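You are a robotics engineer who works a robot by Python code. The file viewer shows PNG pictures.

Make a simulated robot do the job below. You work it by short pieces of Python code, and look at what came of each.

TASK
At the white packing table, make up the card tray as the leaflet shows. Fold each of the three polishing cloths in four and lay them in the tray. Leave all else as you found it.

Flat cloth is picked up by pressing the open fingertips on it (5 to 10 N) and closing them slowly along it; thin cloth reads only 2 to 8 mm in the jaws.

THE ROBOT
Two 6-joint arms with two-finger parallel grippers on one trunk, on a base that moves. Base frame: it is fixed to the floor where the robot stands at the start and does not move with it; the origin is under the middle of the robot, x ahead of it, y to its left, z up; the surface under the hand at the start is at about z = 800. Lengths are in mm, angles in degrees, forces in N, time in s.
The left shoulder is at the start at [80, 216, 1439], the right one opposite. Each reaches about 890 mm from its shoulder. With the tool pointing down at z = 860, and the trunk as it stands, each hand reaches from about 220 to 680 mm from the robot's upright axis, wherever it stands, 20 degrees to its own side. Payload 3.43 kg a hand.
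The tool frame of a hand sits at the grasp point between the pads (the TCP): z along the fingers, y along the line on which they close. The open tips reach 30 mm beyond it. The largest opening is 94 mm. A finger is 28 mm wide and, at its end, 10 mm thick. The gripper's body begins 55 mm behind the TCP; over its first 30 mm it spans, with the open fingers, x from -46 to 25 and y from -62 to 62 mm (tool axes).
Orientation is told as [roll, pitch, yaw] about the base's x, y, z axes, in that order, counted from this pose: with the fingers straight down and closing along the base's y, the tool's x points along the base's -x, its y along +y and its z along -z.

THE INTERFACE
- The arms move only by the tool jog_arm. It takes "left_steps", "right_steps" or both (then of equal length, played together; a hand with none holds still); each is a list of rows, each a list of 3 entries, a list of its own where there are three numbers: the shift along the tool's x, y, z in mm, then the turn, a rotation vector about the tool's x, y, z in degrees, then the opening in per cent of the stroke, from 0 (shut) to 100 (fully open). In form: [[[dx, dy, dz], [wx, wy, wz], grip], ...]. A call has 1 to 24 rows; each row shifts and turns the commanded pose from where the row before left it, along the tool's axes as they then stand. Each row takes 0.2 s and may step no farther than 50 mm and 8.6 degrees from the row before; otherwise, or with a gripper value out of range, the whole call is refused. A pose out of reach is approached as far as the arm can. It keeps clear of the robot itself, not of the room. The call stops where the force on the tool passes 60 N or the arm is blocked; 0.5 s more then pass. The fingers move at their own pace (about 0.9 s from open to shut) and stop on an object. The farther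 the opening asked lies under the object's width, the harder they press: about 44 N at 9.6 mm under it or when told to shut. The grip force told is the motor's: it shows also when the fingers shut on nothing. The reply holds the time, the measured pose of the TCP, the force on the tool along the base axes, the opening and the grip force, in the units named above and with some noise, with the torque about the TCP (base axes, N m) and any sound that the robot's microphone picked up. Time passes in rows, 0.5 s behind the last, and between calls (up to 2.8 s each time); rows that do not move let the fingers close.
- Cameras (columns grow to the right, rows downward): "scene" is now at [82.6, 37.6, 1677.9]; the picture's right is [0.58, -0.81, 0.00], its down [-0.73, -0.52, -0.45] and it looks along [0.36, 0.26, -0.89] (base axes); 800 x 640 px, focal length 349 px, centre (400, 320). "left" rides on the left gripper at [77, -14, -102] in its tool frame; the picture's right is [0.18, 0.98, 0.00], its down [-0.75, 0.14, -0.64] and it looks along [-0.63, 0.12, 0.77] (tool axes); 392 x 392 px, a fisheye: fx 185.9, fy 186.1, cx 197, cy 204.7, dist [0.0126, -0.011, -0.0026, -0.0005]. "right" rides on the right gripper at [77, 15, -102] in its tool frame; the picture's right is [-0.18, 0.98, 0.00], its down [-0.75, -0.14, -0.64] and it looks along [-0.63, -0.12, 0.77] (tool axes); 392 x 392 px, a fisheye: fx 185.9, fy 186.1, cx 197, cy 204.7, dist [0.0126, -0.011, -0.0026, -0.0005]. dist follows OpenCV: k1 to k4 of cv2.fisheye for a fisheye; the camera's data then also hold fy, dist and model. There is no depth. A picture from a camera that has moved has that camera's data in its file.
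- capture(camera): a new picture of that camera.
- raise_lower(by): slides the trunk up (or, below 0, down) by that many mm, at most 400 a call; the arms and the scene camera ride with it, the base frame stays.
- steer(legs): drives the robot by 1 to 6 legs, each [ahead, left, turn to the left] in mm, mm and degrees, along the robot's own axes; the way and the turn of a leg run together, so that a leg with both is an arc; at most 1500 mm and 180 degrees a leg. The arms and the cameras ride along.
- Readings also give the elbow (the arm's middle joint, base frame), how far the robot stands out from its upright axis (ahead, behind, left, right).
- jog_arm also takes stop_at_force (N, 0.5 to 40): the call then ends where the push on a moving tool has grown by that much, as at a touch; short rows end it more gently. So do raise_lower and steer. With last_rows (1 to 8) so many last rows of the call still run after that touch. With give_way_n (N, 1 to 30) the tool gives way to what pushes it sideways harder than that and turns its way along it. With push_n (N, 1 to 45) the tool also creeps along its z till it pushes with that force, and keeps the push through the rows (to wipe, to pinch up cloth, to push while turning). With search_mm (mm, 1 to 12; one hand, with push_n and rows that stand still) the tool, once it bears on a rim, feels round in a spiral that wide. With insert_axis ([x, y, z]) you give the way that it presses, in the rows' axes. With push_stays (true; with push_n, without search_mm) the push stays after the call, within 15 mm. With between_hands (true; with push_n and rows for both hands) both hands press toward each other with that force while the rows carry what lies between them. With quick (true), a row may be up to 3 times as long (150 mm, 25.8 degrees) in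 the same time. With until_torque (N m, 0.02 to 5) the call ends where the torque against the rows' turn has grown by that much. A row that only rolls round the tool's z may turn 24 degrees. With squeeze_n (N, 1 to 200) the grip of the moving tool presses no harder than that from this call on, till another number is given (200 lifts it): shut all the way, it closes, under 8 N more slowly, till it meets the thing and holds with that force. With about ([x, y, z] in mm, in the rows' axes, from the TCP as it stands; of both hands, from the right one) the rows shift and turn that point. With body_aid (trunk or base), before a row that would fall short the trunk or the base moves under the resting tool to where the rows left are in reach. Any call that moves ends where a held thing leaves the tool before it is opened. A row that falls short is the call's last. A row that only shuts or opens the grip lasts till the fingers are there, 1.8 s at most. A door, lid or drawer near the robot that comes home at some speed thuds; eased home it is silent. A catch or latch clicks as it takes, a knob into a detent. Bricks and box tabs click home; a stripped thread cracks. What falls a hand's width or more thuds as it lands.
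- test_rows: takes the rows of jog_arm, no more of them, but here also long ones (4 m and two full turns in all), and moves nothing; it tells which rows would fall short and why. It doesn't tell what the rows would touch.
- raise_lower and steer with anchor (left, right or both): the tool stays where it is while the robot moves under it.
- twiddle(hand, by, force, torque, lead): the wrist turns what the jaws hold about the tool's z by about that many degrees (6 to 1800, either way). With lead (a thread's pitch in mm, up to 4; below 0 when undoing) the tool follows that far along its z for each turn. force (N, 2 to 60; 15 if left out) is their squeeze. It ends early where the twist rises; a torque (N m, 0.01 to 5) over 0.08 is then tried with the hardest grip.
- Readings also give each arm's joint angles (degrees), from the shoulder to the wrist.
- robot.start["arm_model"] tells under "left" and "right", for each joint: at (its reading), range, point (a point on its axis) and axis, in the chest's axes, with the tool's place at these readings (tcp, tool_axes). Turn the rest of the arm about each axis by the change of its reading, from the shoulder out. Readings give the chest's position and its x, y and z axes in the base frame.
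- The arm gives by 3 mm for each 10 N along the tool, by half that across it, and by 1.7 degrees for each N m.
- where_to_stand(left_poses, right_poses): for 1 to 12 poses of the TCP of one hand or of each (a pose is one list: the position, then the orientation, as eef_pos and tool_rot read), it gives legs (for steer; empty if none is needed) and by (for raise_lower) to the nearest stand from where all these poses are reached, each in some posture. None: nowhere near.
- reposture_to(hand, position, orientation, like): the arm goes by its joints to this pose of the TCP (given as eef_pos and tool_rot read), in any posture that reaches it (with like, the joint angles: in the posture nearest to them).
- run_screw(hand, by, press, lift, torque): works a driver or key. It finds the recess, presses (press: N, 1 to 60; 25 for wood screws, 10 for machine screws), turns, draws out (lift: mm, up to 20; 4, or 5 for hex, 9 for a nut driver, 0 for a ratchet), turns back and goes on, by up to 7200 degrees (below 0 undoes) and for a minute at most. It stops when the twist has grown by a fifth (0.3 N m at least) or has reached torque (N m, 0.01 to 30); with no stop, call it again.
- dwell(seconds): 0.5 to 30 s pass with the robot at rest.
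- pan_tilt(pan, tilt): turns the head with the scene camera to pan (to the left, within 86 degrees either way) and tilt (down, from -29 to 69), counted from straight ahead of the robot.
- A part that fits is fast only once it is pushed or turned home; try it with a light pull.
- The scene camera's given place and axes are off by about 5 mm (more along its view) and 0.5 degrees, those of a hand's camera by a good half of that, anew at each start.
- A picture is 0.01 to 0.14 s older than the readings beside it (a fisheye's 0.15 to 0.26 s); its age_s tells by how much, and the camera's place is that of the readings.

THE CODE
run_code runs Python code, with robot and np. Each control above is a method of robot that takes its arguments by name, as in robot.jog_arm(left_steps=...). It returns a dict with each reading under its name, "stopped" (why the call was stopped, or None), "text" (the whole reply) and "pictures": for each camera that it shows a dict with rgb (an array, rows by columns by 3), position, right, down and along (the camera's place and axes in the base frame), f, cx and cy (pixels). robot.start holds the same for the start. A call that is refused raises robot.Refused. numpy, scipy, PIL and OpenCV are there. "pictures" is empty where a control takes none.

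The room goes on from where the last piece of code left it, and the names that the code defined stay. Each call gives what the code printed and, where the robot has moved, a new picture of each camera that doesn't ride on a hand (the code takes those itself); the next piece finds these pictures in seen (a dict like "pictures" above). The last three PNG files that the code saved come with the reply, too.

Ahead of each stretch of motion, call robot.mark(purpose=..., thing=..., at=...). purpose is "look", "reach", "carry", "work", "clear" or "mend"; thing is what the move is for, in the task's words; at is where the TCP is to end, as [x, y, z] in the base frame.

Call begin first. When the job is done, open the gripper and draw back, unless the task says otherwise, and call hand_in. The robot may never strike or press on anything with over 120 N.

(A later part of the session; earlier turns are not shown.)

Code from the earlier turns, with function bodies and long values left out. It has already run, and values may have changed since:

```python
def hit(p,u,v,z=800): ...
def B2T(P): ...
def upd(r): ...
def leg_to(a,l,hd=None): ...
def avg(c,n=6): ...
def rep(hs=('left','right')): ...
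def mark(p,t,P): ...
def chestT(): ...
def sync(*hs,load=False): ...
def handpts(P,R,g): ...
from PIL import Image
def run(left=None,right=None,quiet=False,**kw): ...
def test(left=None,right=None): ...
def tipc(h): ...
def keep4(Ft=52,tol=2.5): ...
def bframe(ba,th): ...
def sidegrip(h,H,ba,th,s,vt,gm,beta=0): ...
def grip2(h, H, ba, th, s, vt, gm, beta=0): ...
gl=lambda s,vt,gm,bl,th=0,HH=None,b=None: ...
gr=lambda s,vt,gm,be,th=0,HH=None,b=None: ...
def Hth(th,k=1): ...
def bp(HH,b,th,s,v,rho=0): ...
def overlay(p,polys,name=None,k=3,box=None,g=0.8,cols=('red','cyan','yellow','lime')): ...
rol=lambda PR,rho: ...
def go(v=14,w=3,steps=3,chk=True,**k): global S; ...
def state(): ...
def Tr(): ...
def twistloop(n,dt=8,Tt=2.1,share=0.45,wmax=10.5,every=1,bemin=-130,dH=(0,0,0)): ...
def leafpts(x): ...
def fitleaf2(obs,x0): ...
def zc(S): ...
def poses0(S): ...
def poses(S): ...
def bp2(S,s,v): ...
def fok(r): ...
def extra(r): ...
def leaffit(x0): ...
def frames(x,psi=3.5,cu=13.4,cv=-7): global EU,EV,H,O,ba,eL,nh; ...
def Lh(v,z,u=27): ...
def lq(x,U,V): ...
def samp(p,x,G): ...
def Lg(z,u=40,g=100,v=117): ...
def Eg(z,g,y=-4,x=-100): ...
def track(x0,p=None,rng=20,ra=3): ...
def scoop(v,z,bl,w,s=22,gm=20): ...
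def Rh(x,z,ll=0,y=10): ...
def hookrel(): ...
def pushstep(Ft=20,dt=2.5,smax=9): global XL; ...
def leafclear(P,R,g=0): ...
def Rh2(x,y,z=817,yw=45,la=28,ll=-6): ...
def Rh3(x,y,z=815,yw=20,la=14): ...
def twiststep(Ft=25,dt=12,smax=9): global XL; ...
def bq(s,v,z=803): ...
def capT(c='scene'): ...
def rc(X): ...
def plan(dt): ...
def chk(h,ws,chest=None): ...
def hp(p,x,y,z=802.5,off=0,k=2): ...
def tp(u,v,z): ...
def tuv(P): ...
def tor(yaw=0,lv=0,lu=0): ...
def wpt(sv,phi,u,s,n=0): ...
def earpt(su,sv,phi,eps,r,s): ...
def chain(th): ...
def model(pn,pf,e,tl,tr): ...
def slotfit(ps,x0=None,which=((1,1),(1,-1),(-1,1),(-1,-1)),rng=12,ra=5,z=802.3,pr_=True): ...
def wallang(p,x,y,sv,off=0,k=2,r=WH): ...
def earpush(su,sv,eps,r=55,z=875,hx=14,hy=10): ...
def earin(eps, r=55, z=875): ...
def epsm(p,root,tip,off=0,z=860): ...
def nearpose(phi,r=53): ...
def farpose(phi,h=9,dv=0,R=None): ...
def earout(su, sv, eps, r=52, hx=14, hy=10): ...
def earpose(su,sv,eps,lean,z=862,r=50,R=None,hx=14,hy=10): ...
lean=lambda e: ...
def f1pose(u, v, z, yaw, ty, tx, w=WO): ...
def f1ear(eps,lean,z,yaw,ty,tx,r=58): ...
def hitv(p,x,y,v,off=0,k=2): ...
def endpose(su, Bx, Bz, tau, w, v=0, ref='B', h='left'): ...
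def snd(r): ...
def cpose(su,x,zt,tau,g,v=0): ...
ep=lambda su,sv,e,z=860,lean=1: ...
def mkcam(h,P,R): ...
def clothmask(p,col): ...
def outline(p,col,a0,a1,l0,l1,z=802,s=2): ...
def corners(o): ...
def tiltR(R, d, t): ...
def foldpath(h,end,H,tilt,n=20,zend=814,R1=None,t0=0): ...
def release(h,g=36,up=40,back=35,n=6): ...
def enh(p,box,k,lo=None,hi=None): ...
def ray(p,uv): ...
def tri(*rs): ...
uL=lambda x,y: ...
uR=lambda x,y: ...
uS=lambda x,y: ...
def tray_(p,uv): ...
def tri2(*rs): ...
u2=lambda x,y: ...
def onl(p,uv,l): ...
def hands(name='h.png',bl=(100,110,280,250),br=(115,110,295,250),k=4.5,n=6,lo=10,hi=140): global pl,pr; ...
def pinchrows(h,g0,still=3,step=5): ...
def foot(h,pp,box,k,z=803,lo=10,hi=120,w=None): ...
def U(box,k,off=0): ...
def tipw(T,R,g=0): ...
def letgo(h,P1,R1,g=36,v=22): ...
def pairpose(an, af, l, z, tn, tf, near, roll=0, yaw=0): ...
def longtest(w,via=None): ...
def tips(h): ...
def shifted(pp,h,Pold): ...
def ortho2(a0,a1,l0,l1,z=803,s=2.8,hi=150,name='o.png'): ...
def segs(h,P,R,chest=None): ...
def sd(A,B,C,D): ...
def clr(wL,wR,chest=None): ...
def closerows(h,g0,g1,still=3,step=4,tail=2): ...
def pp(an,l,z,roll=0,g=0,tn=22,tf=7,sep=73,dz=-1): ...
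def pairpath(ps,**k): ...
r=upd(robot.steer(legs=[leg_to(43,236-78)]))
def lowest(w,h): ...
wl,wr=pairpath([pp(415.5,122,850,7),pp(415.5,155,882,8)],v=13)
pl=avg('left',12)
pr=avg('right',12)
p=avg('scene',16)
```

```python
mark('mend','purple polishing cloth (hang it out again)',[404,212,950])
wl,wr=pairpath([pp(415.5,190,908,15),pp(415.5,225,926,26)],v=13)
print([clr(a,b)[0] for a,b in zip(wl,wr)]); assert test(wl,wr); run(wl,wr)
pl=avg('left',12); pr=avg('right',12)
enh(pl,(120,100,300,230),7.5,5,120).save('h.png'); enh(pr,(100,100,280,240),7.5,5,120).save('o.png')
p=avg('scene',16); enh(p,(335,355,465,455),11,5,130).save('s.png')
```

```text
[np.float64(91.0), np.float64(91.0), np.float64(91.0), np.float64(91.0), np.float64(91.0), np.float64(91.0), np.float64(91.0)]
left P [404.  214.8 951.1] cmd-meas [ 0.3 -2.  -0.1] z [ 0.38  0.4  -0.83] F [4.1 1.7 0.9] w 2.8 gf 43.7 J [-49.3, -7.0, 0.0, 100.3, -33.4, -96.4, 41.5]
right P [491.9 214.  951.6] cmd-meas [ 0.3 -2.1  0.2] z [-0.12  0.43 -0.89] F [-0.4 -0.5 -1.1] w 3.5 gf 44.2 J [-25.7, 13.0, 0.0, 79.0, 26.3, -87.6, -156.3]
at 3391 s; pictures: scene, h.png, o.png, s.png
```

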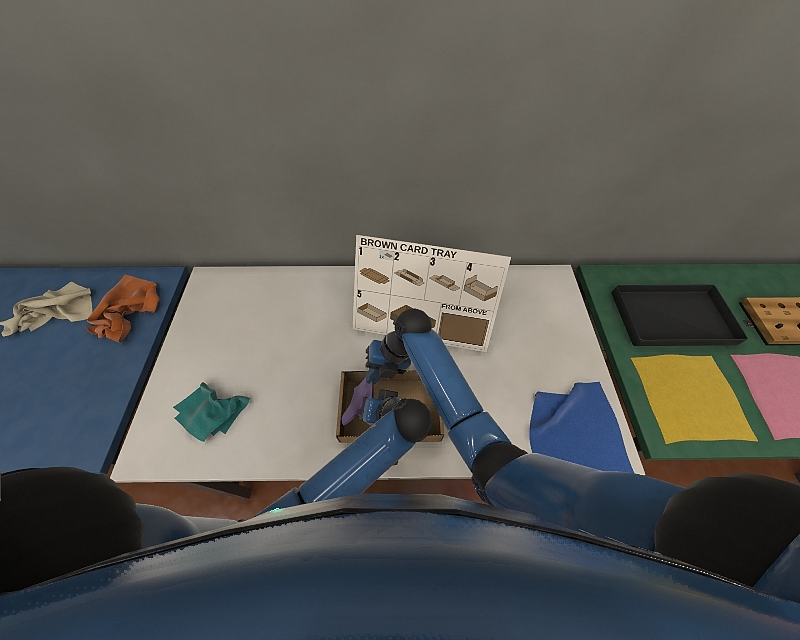

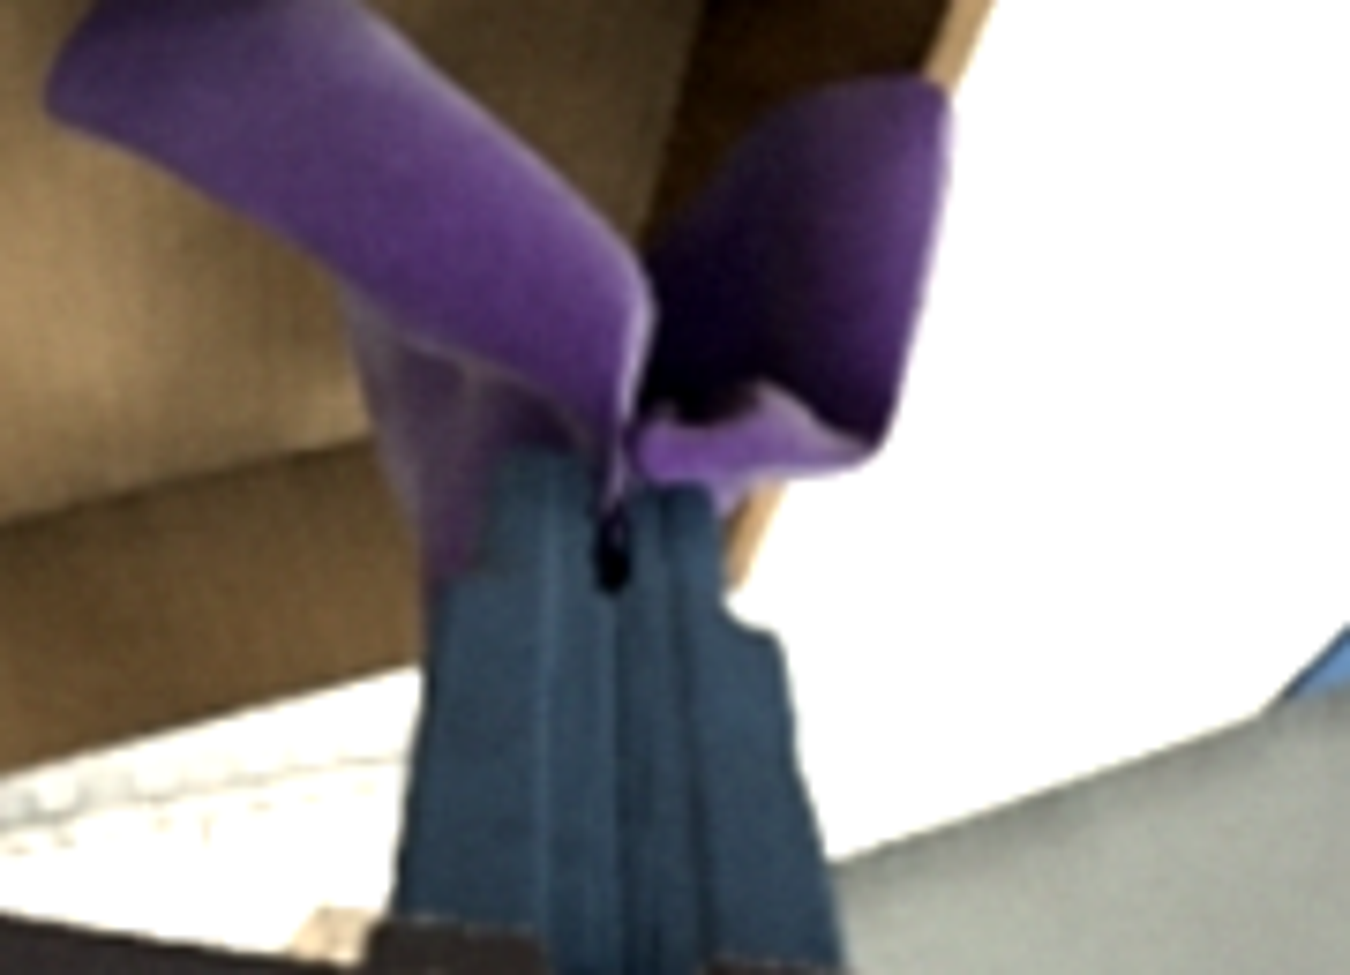

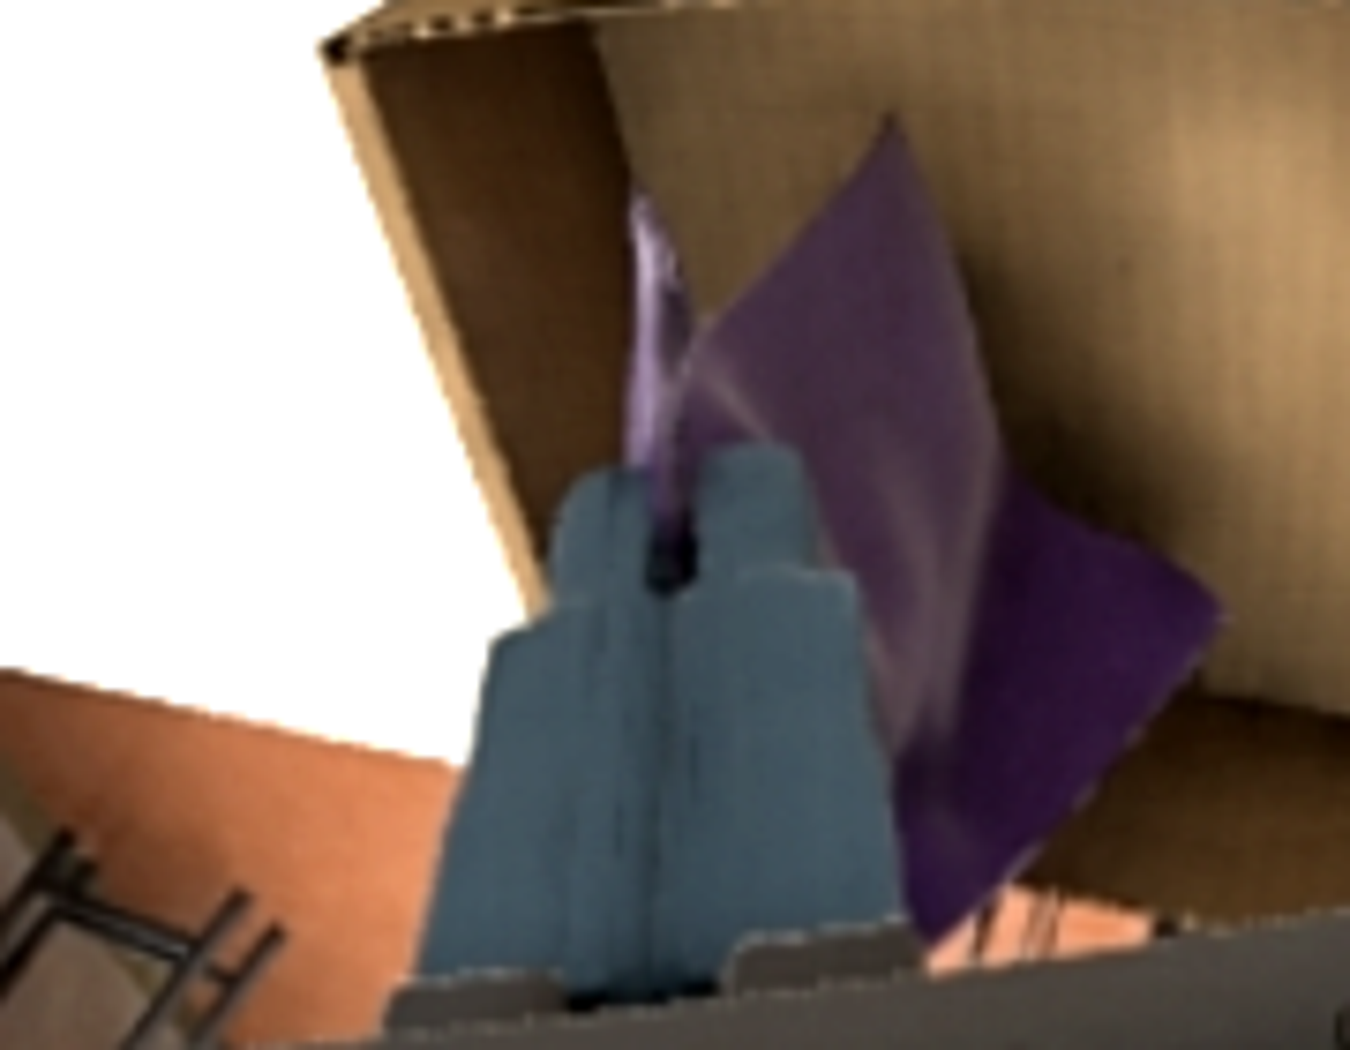

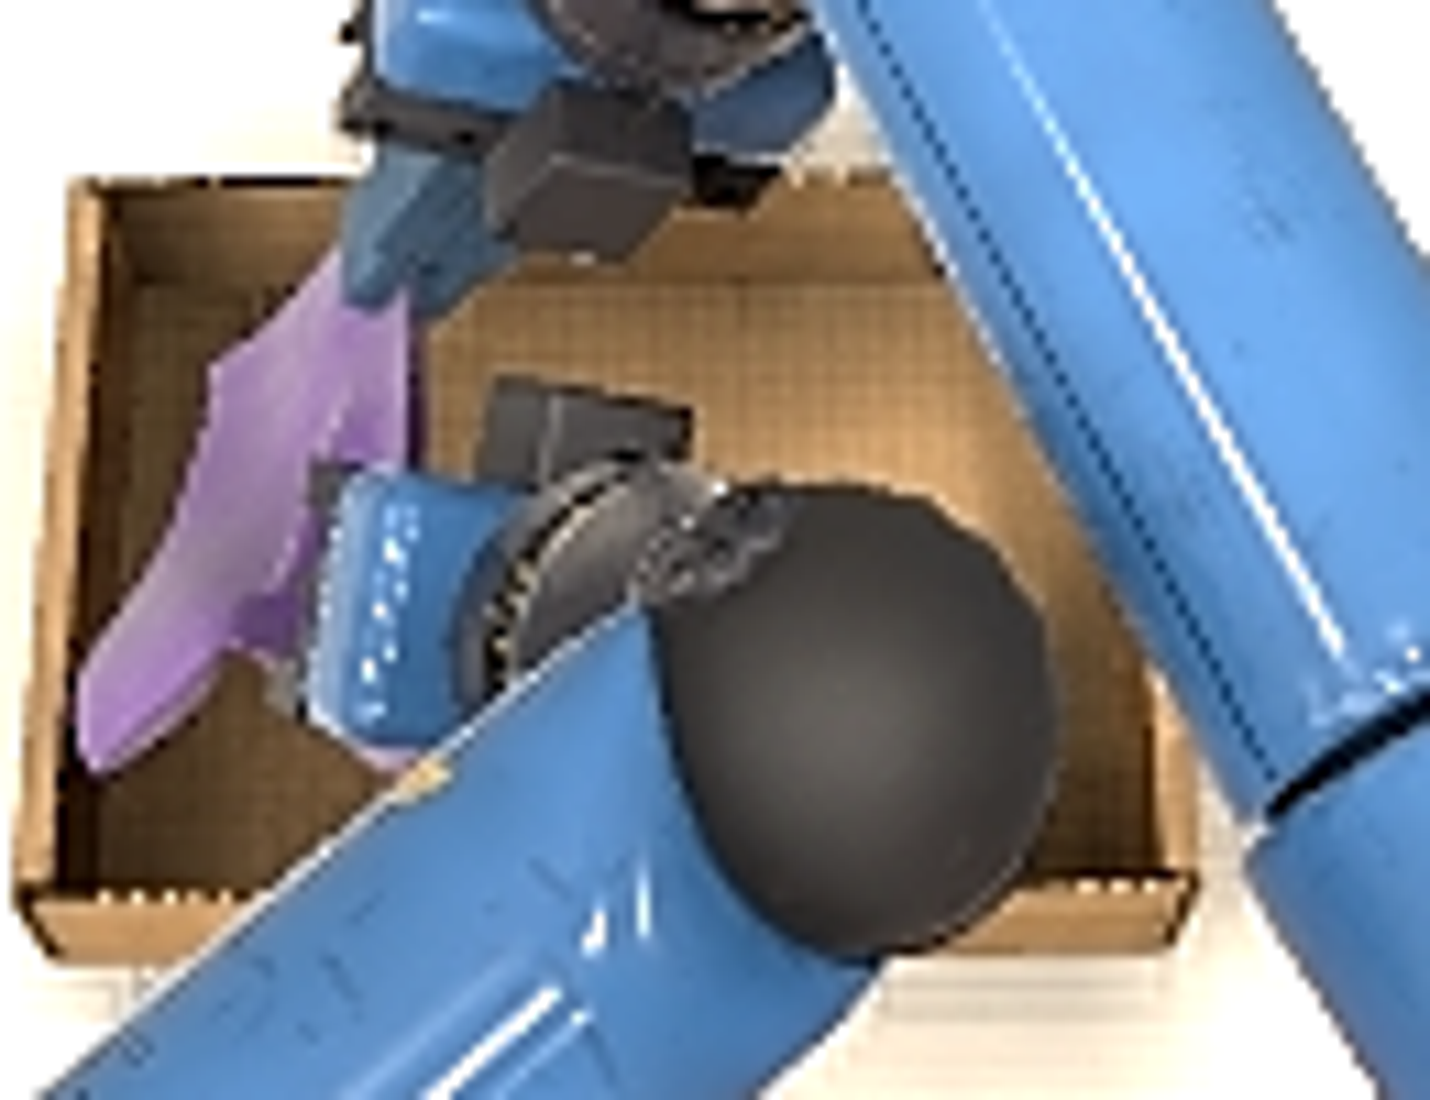

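```python
ul=U((120,100),7.5); ur=U((100,100),7.5); us=U((335,355),11)
print('lead tube',tri2(tray_(pl,ul(48,95)),tray_(pr,ur(1225,615))))
print('trail corner',tri2(tray_(p,us(212,367)),tray_(pr,ur(636,185))))
print('trail tube',tri2(tray_(p,us(85,740)),tray_(pl,ul(945,100))))
print([B2T(hit(pr,*ur(890,113),z)).round() for z in(820,830,840)])
pl=avg('left',20); pr=avg('right',20)
def gray(pp_,box,k,lo,hi):
    im=pp_['rgb'][box[1]:box[3],box[0]:box[2]].astype(float); im=np.clip((im-lo)/(hi-lo),0,1)**0.7
    return Image.fromarray((im*255).astype(np.uint8)).resize((int((box[2]-box[0])*k),int((box[3]-box[1])*k)),Image.BICUBIC)
gray(pl,(110,65,270,195),8,5,95).save('h.png'); gray(pr,(170,105,270,205),11,5,95).save('o.png')
```

```text
lead tube (array([411.1, 184. , 830.1]), [0.5, 0.5])
trail corner (array([495.1, 280.5, 839.6]), [0.7, 0.7])
trail tube (array([391.4, 296.9, 878.4]), [0.5, 0.5])
[array([500., 243., 820.]), array([504., 239., 830.]), array([508., 235., 840.])]
at 3391 s; pictures: h.png, o.png
```

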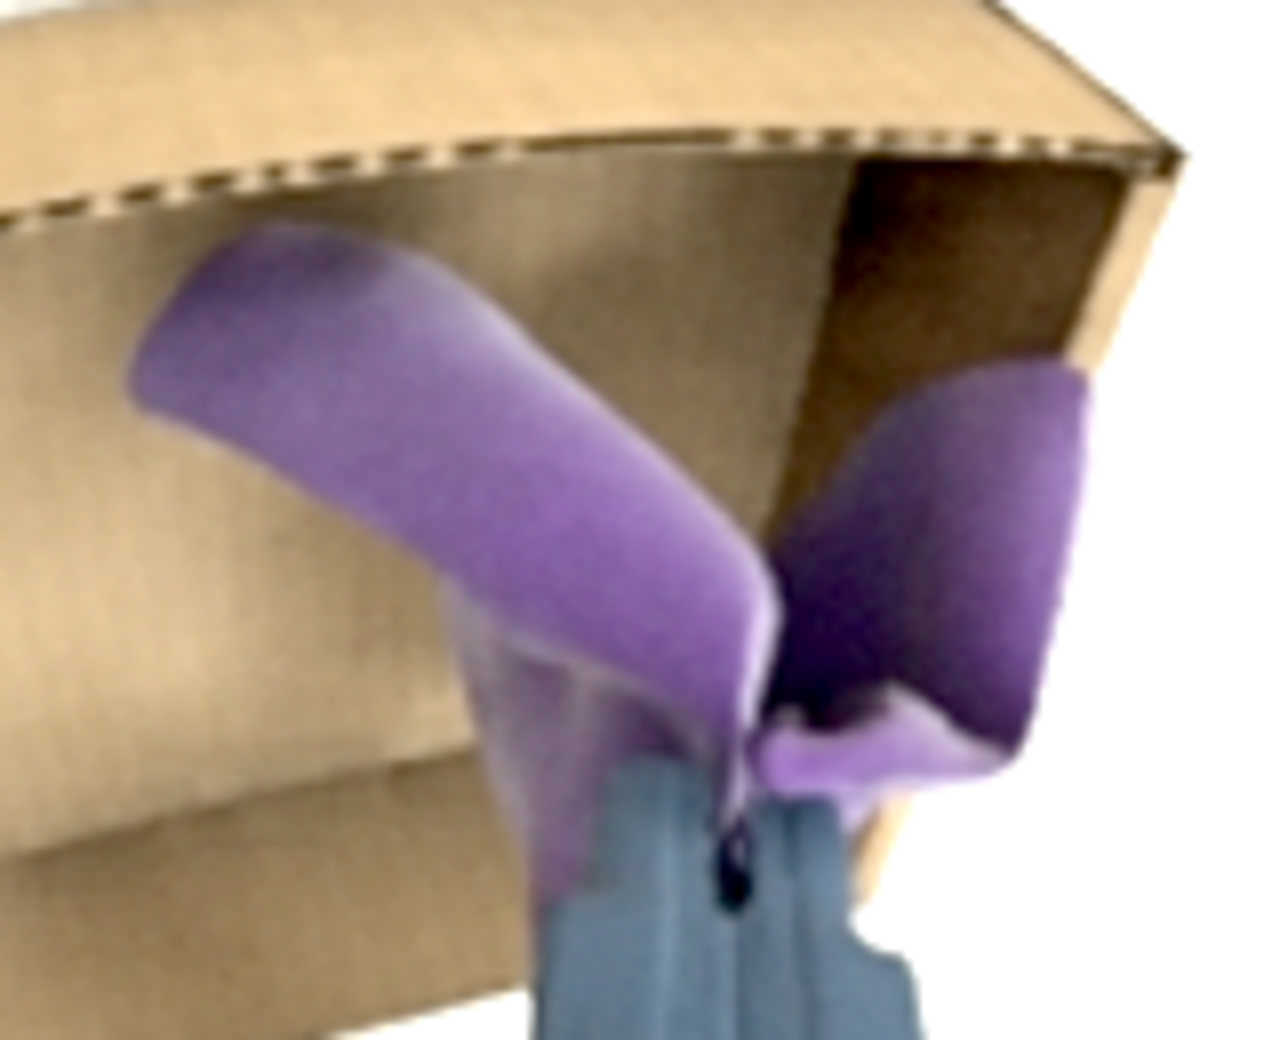

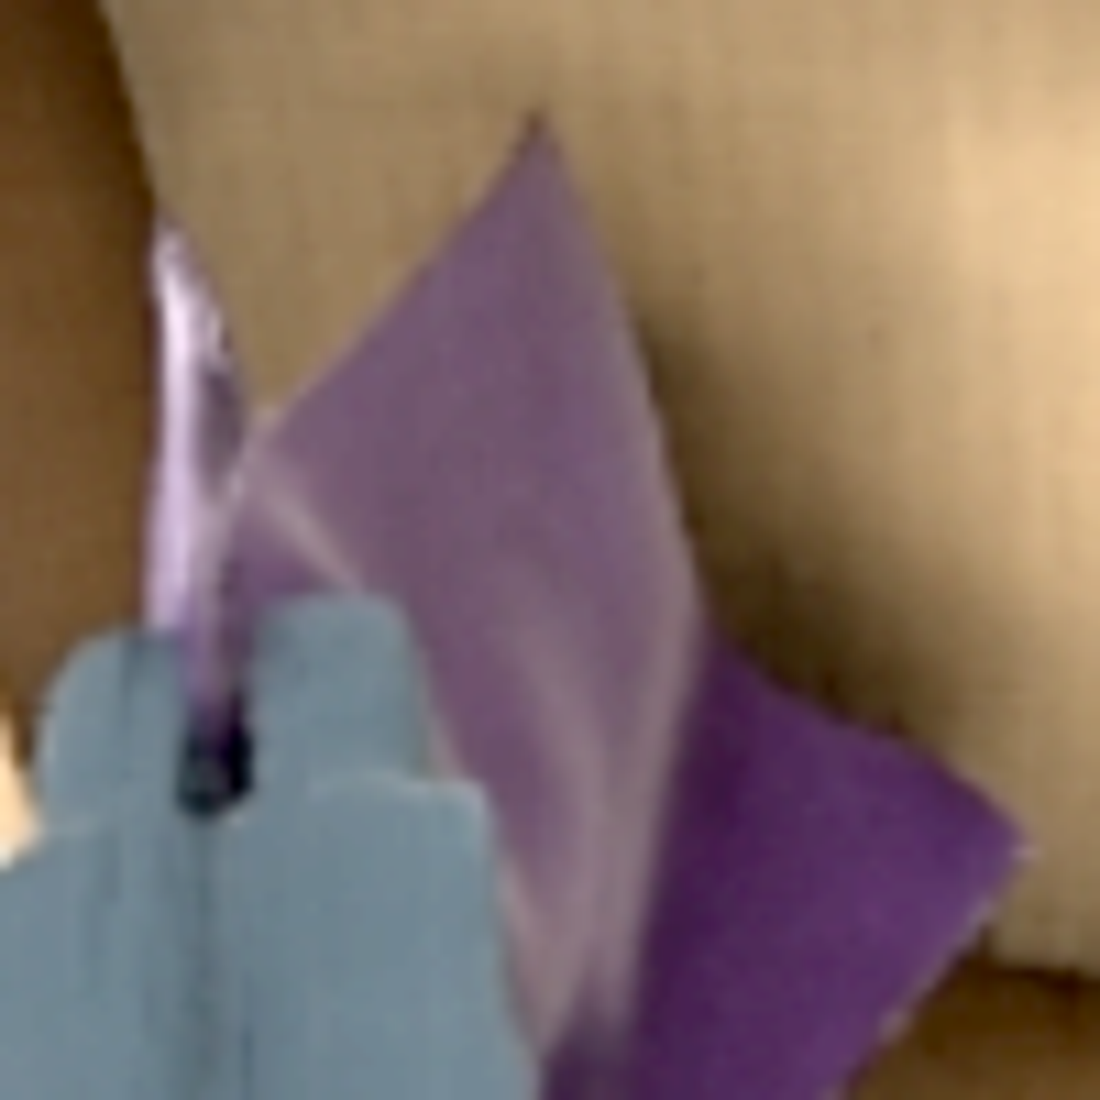

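```python
ch=[44,242,1505.3]
for l,z,roll in((185,930,-10),(150,925,-45),(150,905,-48),(180,885,-40),(210,858,-27),(235,835,-15),(252,816,-8)):
    a,b=pp(415,l,z,roll); print(l,z,roll,clr(a,b,ch),lowest(a,'left'),lowest(b,'right'))
mark('mend','purple polishing cloth (turn it to lay it leftward)',[404,190,958])
wl,wr=pairpath([pp(415.5,200,930,8),pp(415.5,178,930,-14)],v=14,w=6)
print([clr(a,b)[[0,7]] for a,b in zip(wl,wr)][-1]); assert test(wl,wr); run(wl,wr)
r=upd(robot.steer(legs=[leg_to(44,242)],anchor='both')); print(r['stopped'],extra(r)); sync(); rep(); print(chestT()[0],tips('left'),tips('right'))
pl=avg('left',10); pr=avg('right',10)
gray(pl,(110,65,300,215),7,5,110).save('h.png'); gray(pr,(130,85,310,235),7,5,110).save('o.png')
p=avg('scene',16); enh(p,(360,355,490,455),11,5,130).save('s.png')
```

```text
185 930 -10 [  85.   84.  187.  -76. -107.   52. -154.   82.    0.] [360. 258. 988.] [523. 260. 998.]
150 925 -45 [ 120.  114.  186.  -41. -111.   33. -143.   53.    0.] [360. 243. 930.] [523. 251. 938.]
150 905 -48 [ 133.  129.  186.  -36. -106.   25. -138.   40.    0.] [360. 243. 905.] [523. 252. 912.]
180 885 -40 [ 136.  134.  186.  -40. -101.   28. -137.   39.    0.] [360. 272. 898.] [523. 280. 906.]
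210 858 -27 [ 132.  132.  186.  -46.  -94.   37. -140.   44.    0.] [360. 297. 892.] [523. 302. 901.]
235 835 -15 [ 130.  130.  187.  -53.  -86.   44. -143.   47.    0.] [360. 313. 886.] [523. 316. 897.]
252 816 -8 [ 134.  134.  187.  -55.  -80.   47. -145.   44.    0.] [360. 323. 876.] [523. 325. 887.]
[115.  68.]
left P [404.2 187.2 957.5] cmd-meas [ 0.1 -2.5 -0.5] z [ 0.38 -0.22 -0.9 ] F [2.4 1.8 1.1] w 2.8 gf 44.0 J [-33.9, -18.0, 0.0, 113.3, -1.7, -69.2, 37.2]
right P [492.4 187.5 958.1] cmd-meas [-0.2 -2.3 -0.2] z [-0.12 -0.24 -0.96] F [-0.3 -0.6 -0.7] w 3.5 gf 43.9 J [-37.4, 23.0, 0.0, 68.2, -6.9, -105.1, -143.0]
None []
left P [404.2 186.  956.6] cmd-meas [0. 0. 0.] z [ 0.38 -0.22 -0.9 ] F [2.5 1.9 0.6] w 2.8 gf 43.9 J [-47.7, -8.7, 0.0, 105.3, -8.0, -71.7, 51.7]
right P [492.4 186.5 957.5] cmd-meas [0. 0. 0.] z [-0.12 -0.24 -0.96] F [-0.8 -0.1 -0.5] w 3.5 gf 44.3 J [-28.5, 14.8, 0.0, 80.1, -9.4, -107.8, -152.7]
[  44.05135616  240.37004393 1505.3       ] [415.49705936 179.3381004  929.63856926] [488.64581834 179.2099267  928.64007555]
at 3396 s; pictures: scene, h.png, o.png, s.png
```

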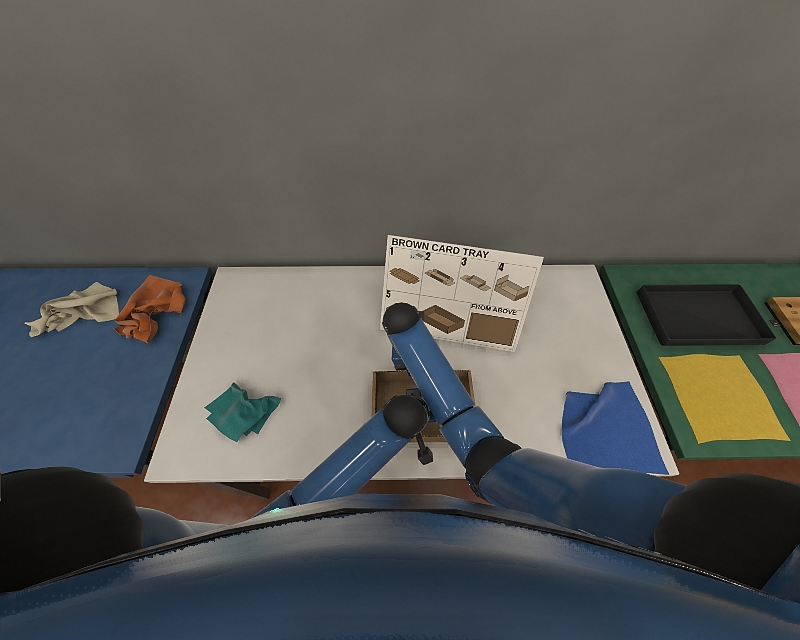

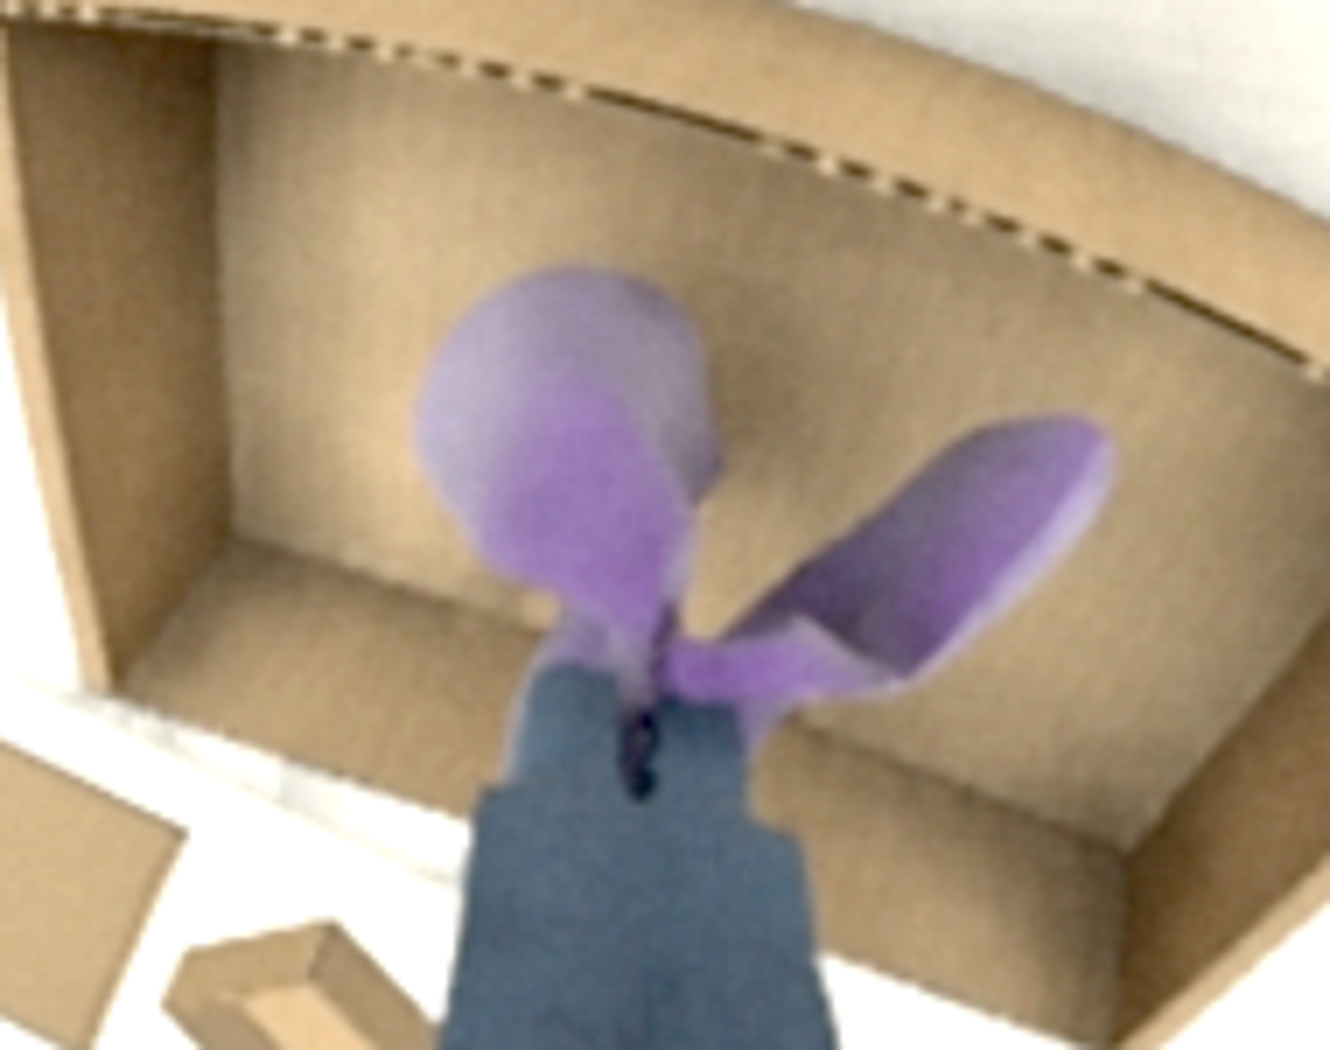

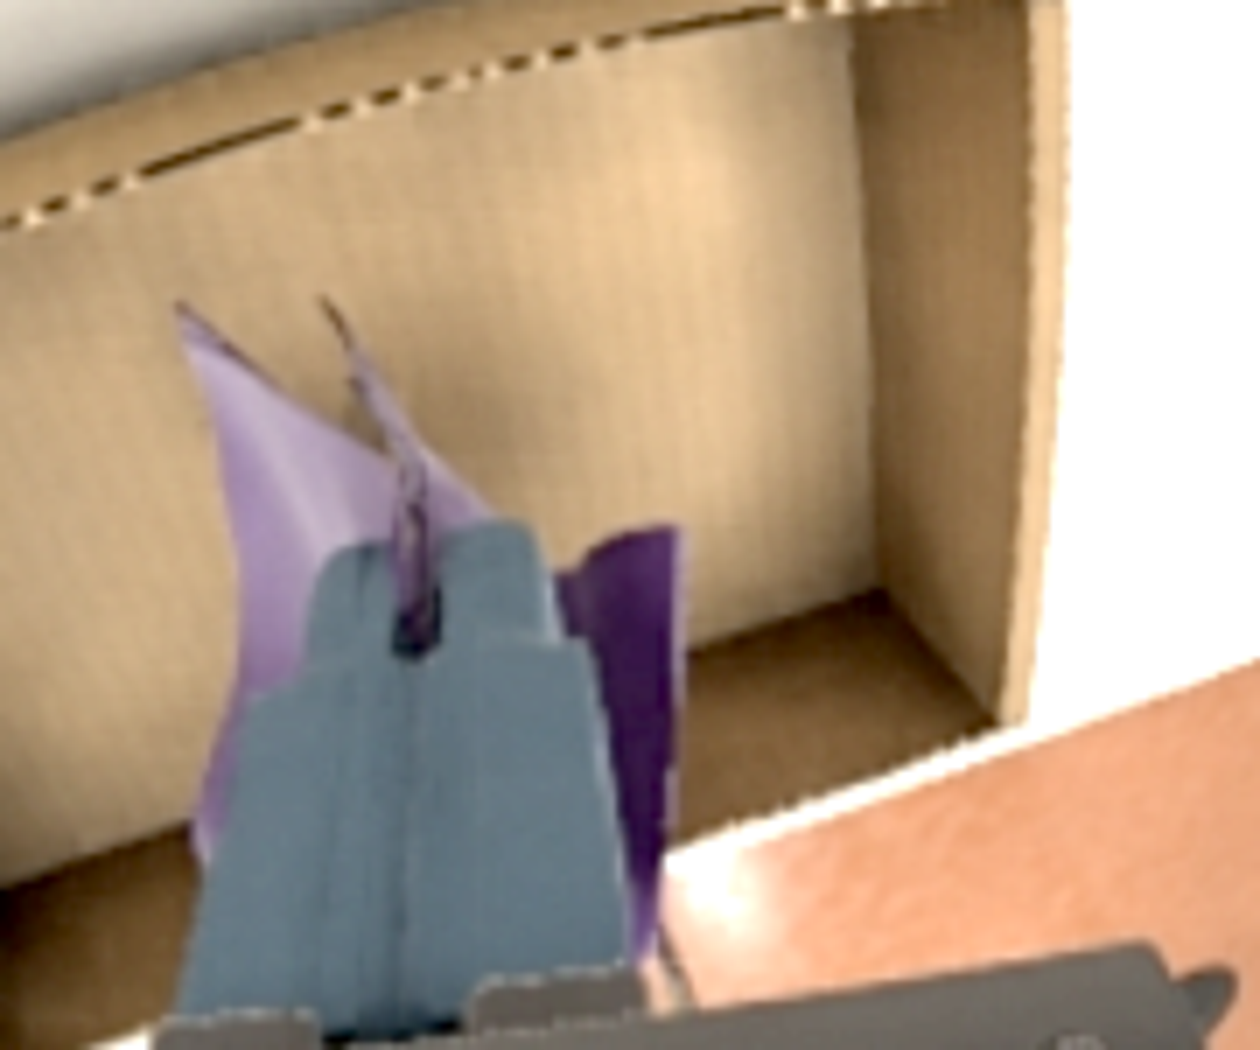

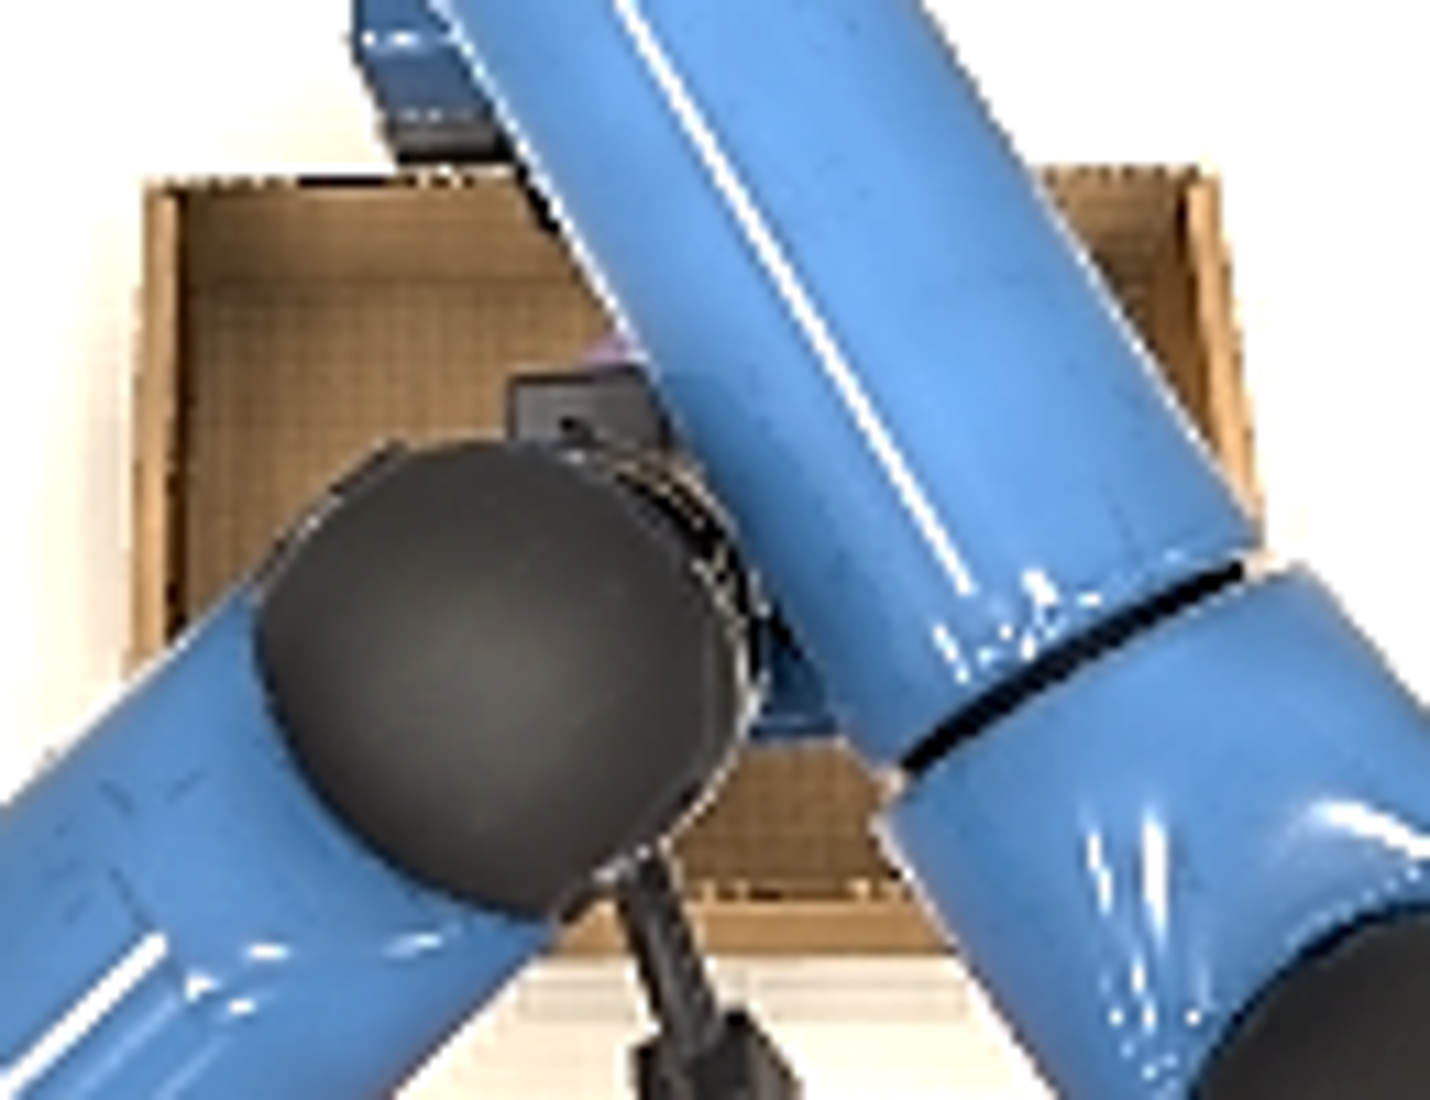

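```python
pl=avg('left',30); pr=avg('right',30)
gray(pl,(160,95,240,185),13,20,110).save('h.png'); gray(pr,(148,120,238,195),15,10,125).save('o.png')
ul=U((110,65),7); ur=U((130,85),7)
for q in((722,465),(580,265),(415,410)): print(q,[B2T(hit(pl,*ul(*q),z)).round() for z in(805,820,835,850)])
for q in((178,300),(322,297),(680,527),(590,555)): print(q,[B2T(hit(pr,*ur(*q),z)).round() for z in(820,835,850)])
rep()
```

```text
(722, 465) [array([466., 173., 805.]), array([454., 175., 820.]), array([442., 176., 835.]), array([431., 177., 850.])]
(580, 265) [array([429., 136., 805.]), array([420., 140., 820.]), array([411., 143., 835.]), array([402., 147., 850.])]
(415, 410) [array([478., 105., 805.]), array([465., 111., 820.]), array([453., 116., 835.]), array([440., 122., 850.])]
(178, 300) [array([500., 204., 820.]), array([506., 204., 835.]), array([511., 203., 850.])]
(322, 297) [array([492., 179., 820.]), array([498., 180., 835.]), array([504., 181., 850.])]
(680, 527) [array([417., 116., 820.]), array([428., 121., 835.]), array([439., 126., 850.])]
(590, 555) [array([417., 137., 820.]), array([428., 141., 835.]), array([439., 145., 850.])]
left P [404.2 186.  956.6] cmd-meas [0. 0. 0.] z [ 0.38 -0.22 -0.9 ] F [2.5 1.9 0.6] w 2.8 gf 43.9 J [-47.7, -8.7, 0.0, 105.3, -8.0, -71.7, 51.7]
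right P [492.4 186.5 957.5] cmd-meas [0. 0. 0.] z [-0.12 -0.24 -0.96] F [-0.8 -0.1 -0.5] w 3.5 gf 44.3 J [-28.5, 14.8, 0.0, 80.1, -9.4, -107.8, -152.7]
at 3396 s; pictures: h.png, o.png
```

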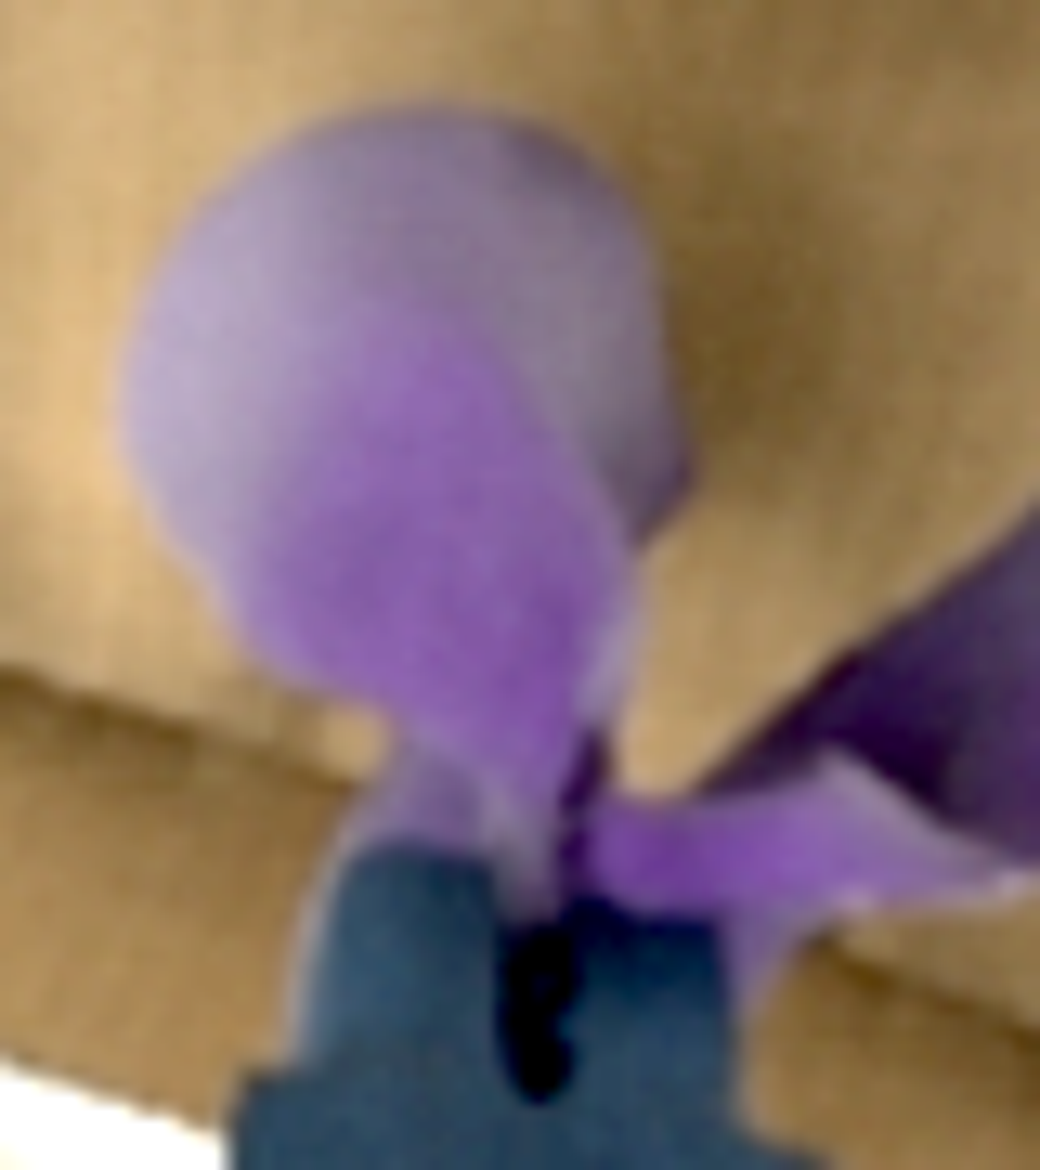

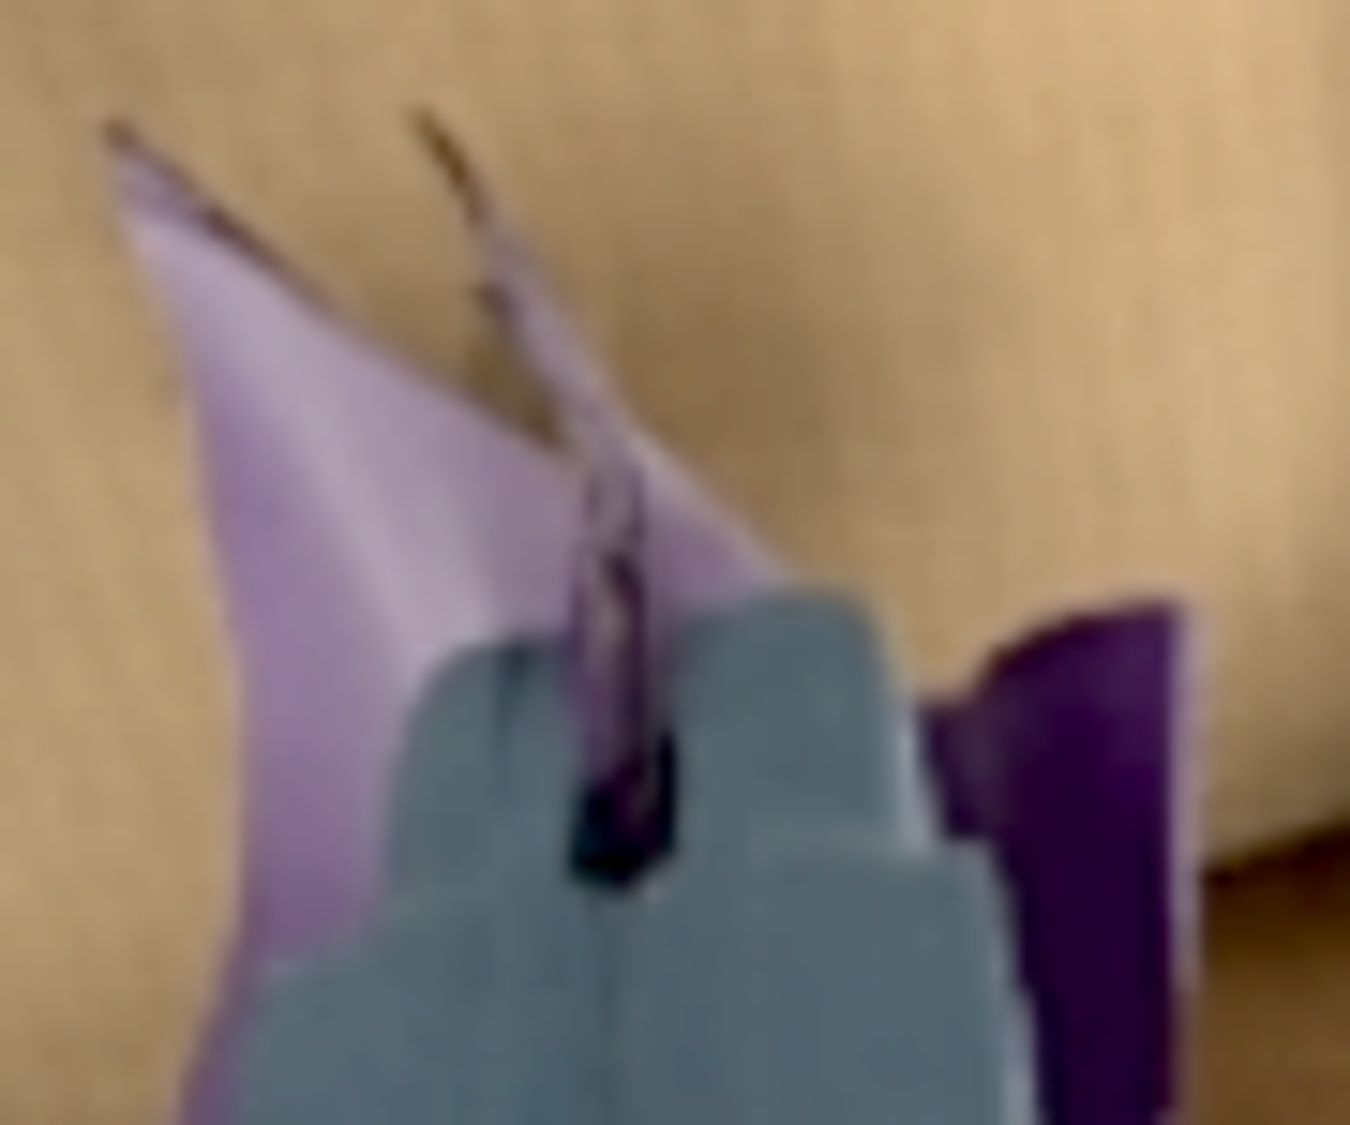

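```python
mark('carry','purple polishing cloth (lay it in the left half of the tray)',[404,165,935])
wl,wr=pairpath([pp(415.5,160,928,-32),pp(415.5,146,918,-46)],v=14,w=6)
assert test(wl,wr); run(wl,wr)
pl=avg('left',10); pr=avg('right',10)
gray(pl,(130,85,320,235),7,5,120).save('h.png'); gray(pr,(100,95,280,245),7,5,120).save('o.png')
p=avg('scene',16); enh(p,(360,355,490,455),11,5,130).save('s.png')
```

```text
left P [404.8 166.7 937.4] cmd-meas [-0.6 -0.7 -0.1] z [ 0.37 -0.67 -0.65] F [1.9 2.4 1.1] w 2.8 gf 43.9 J [-36.8, -14.7, 0.0, 97.7, 28.6, -39.4, 31.6]
right P [492.1 168.6 938.2] cmd-meas [ 0.  -1.2 -0.5] z [-0.12 -0.71 -0.69] F [-0.3 -2.  -2.5] w 3.5 gf 44.5 J [-36.7, 25.6, 0.0, 50.0, -32.3, -109.3, -142.5]
at 3399 s; pictures: scene, h.png, o.png, s.png
```

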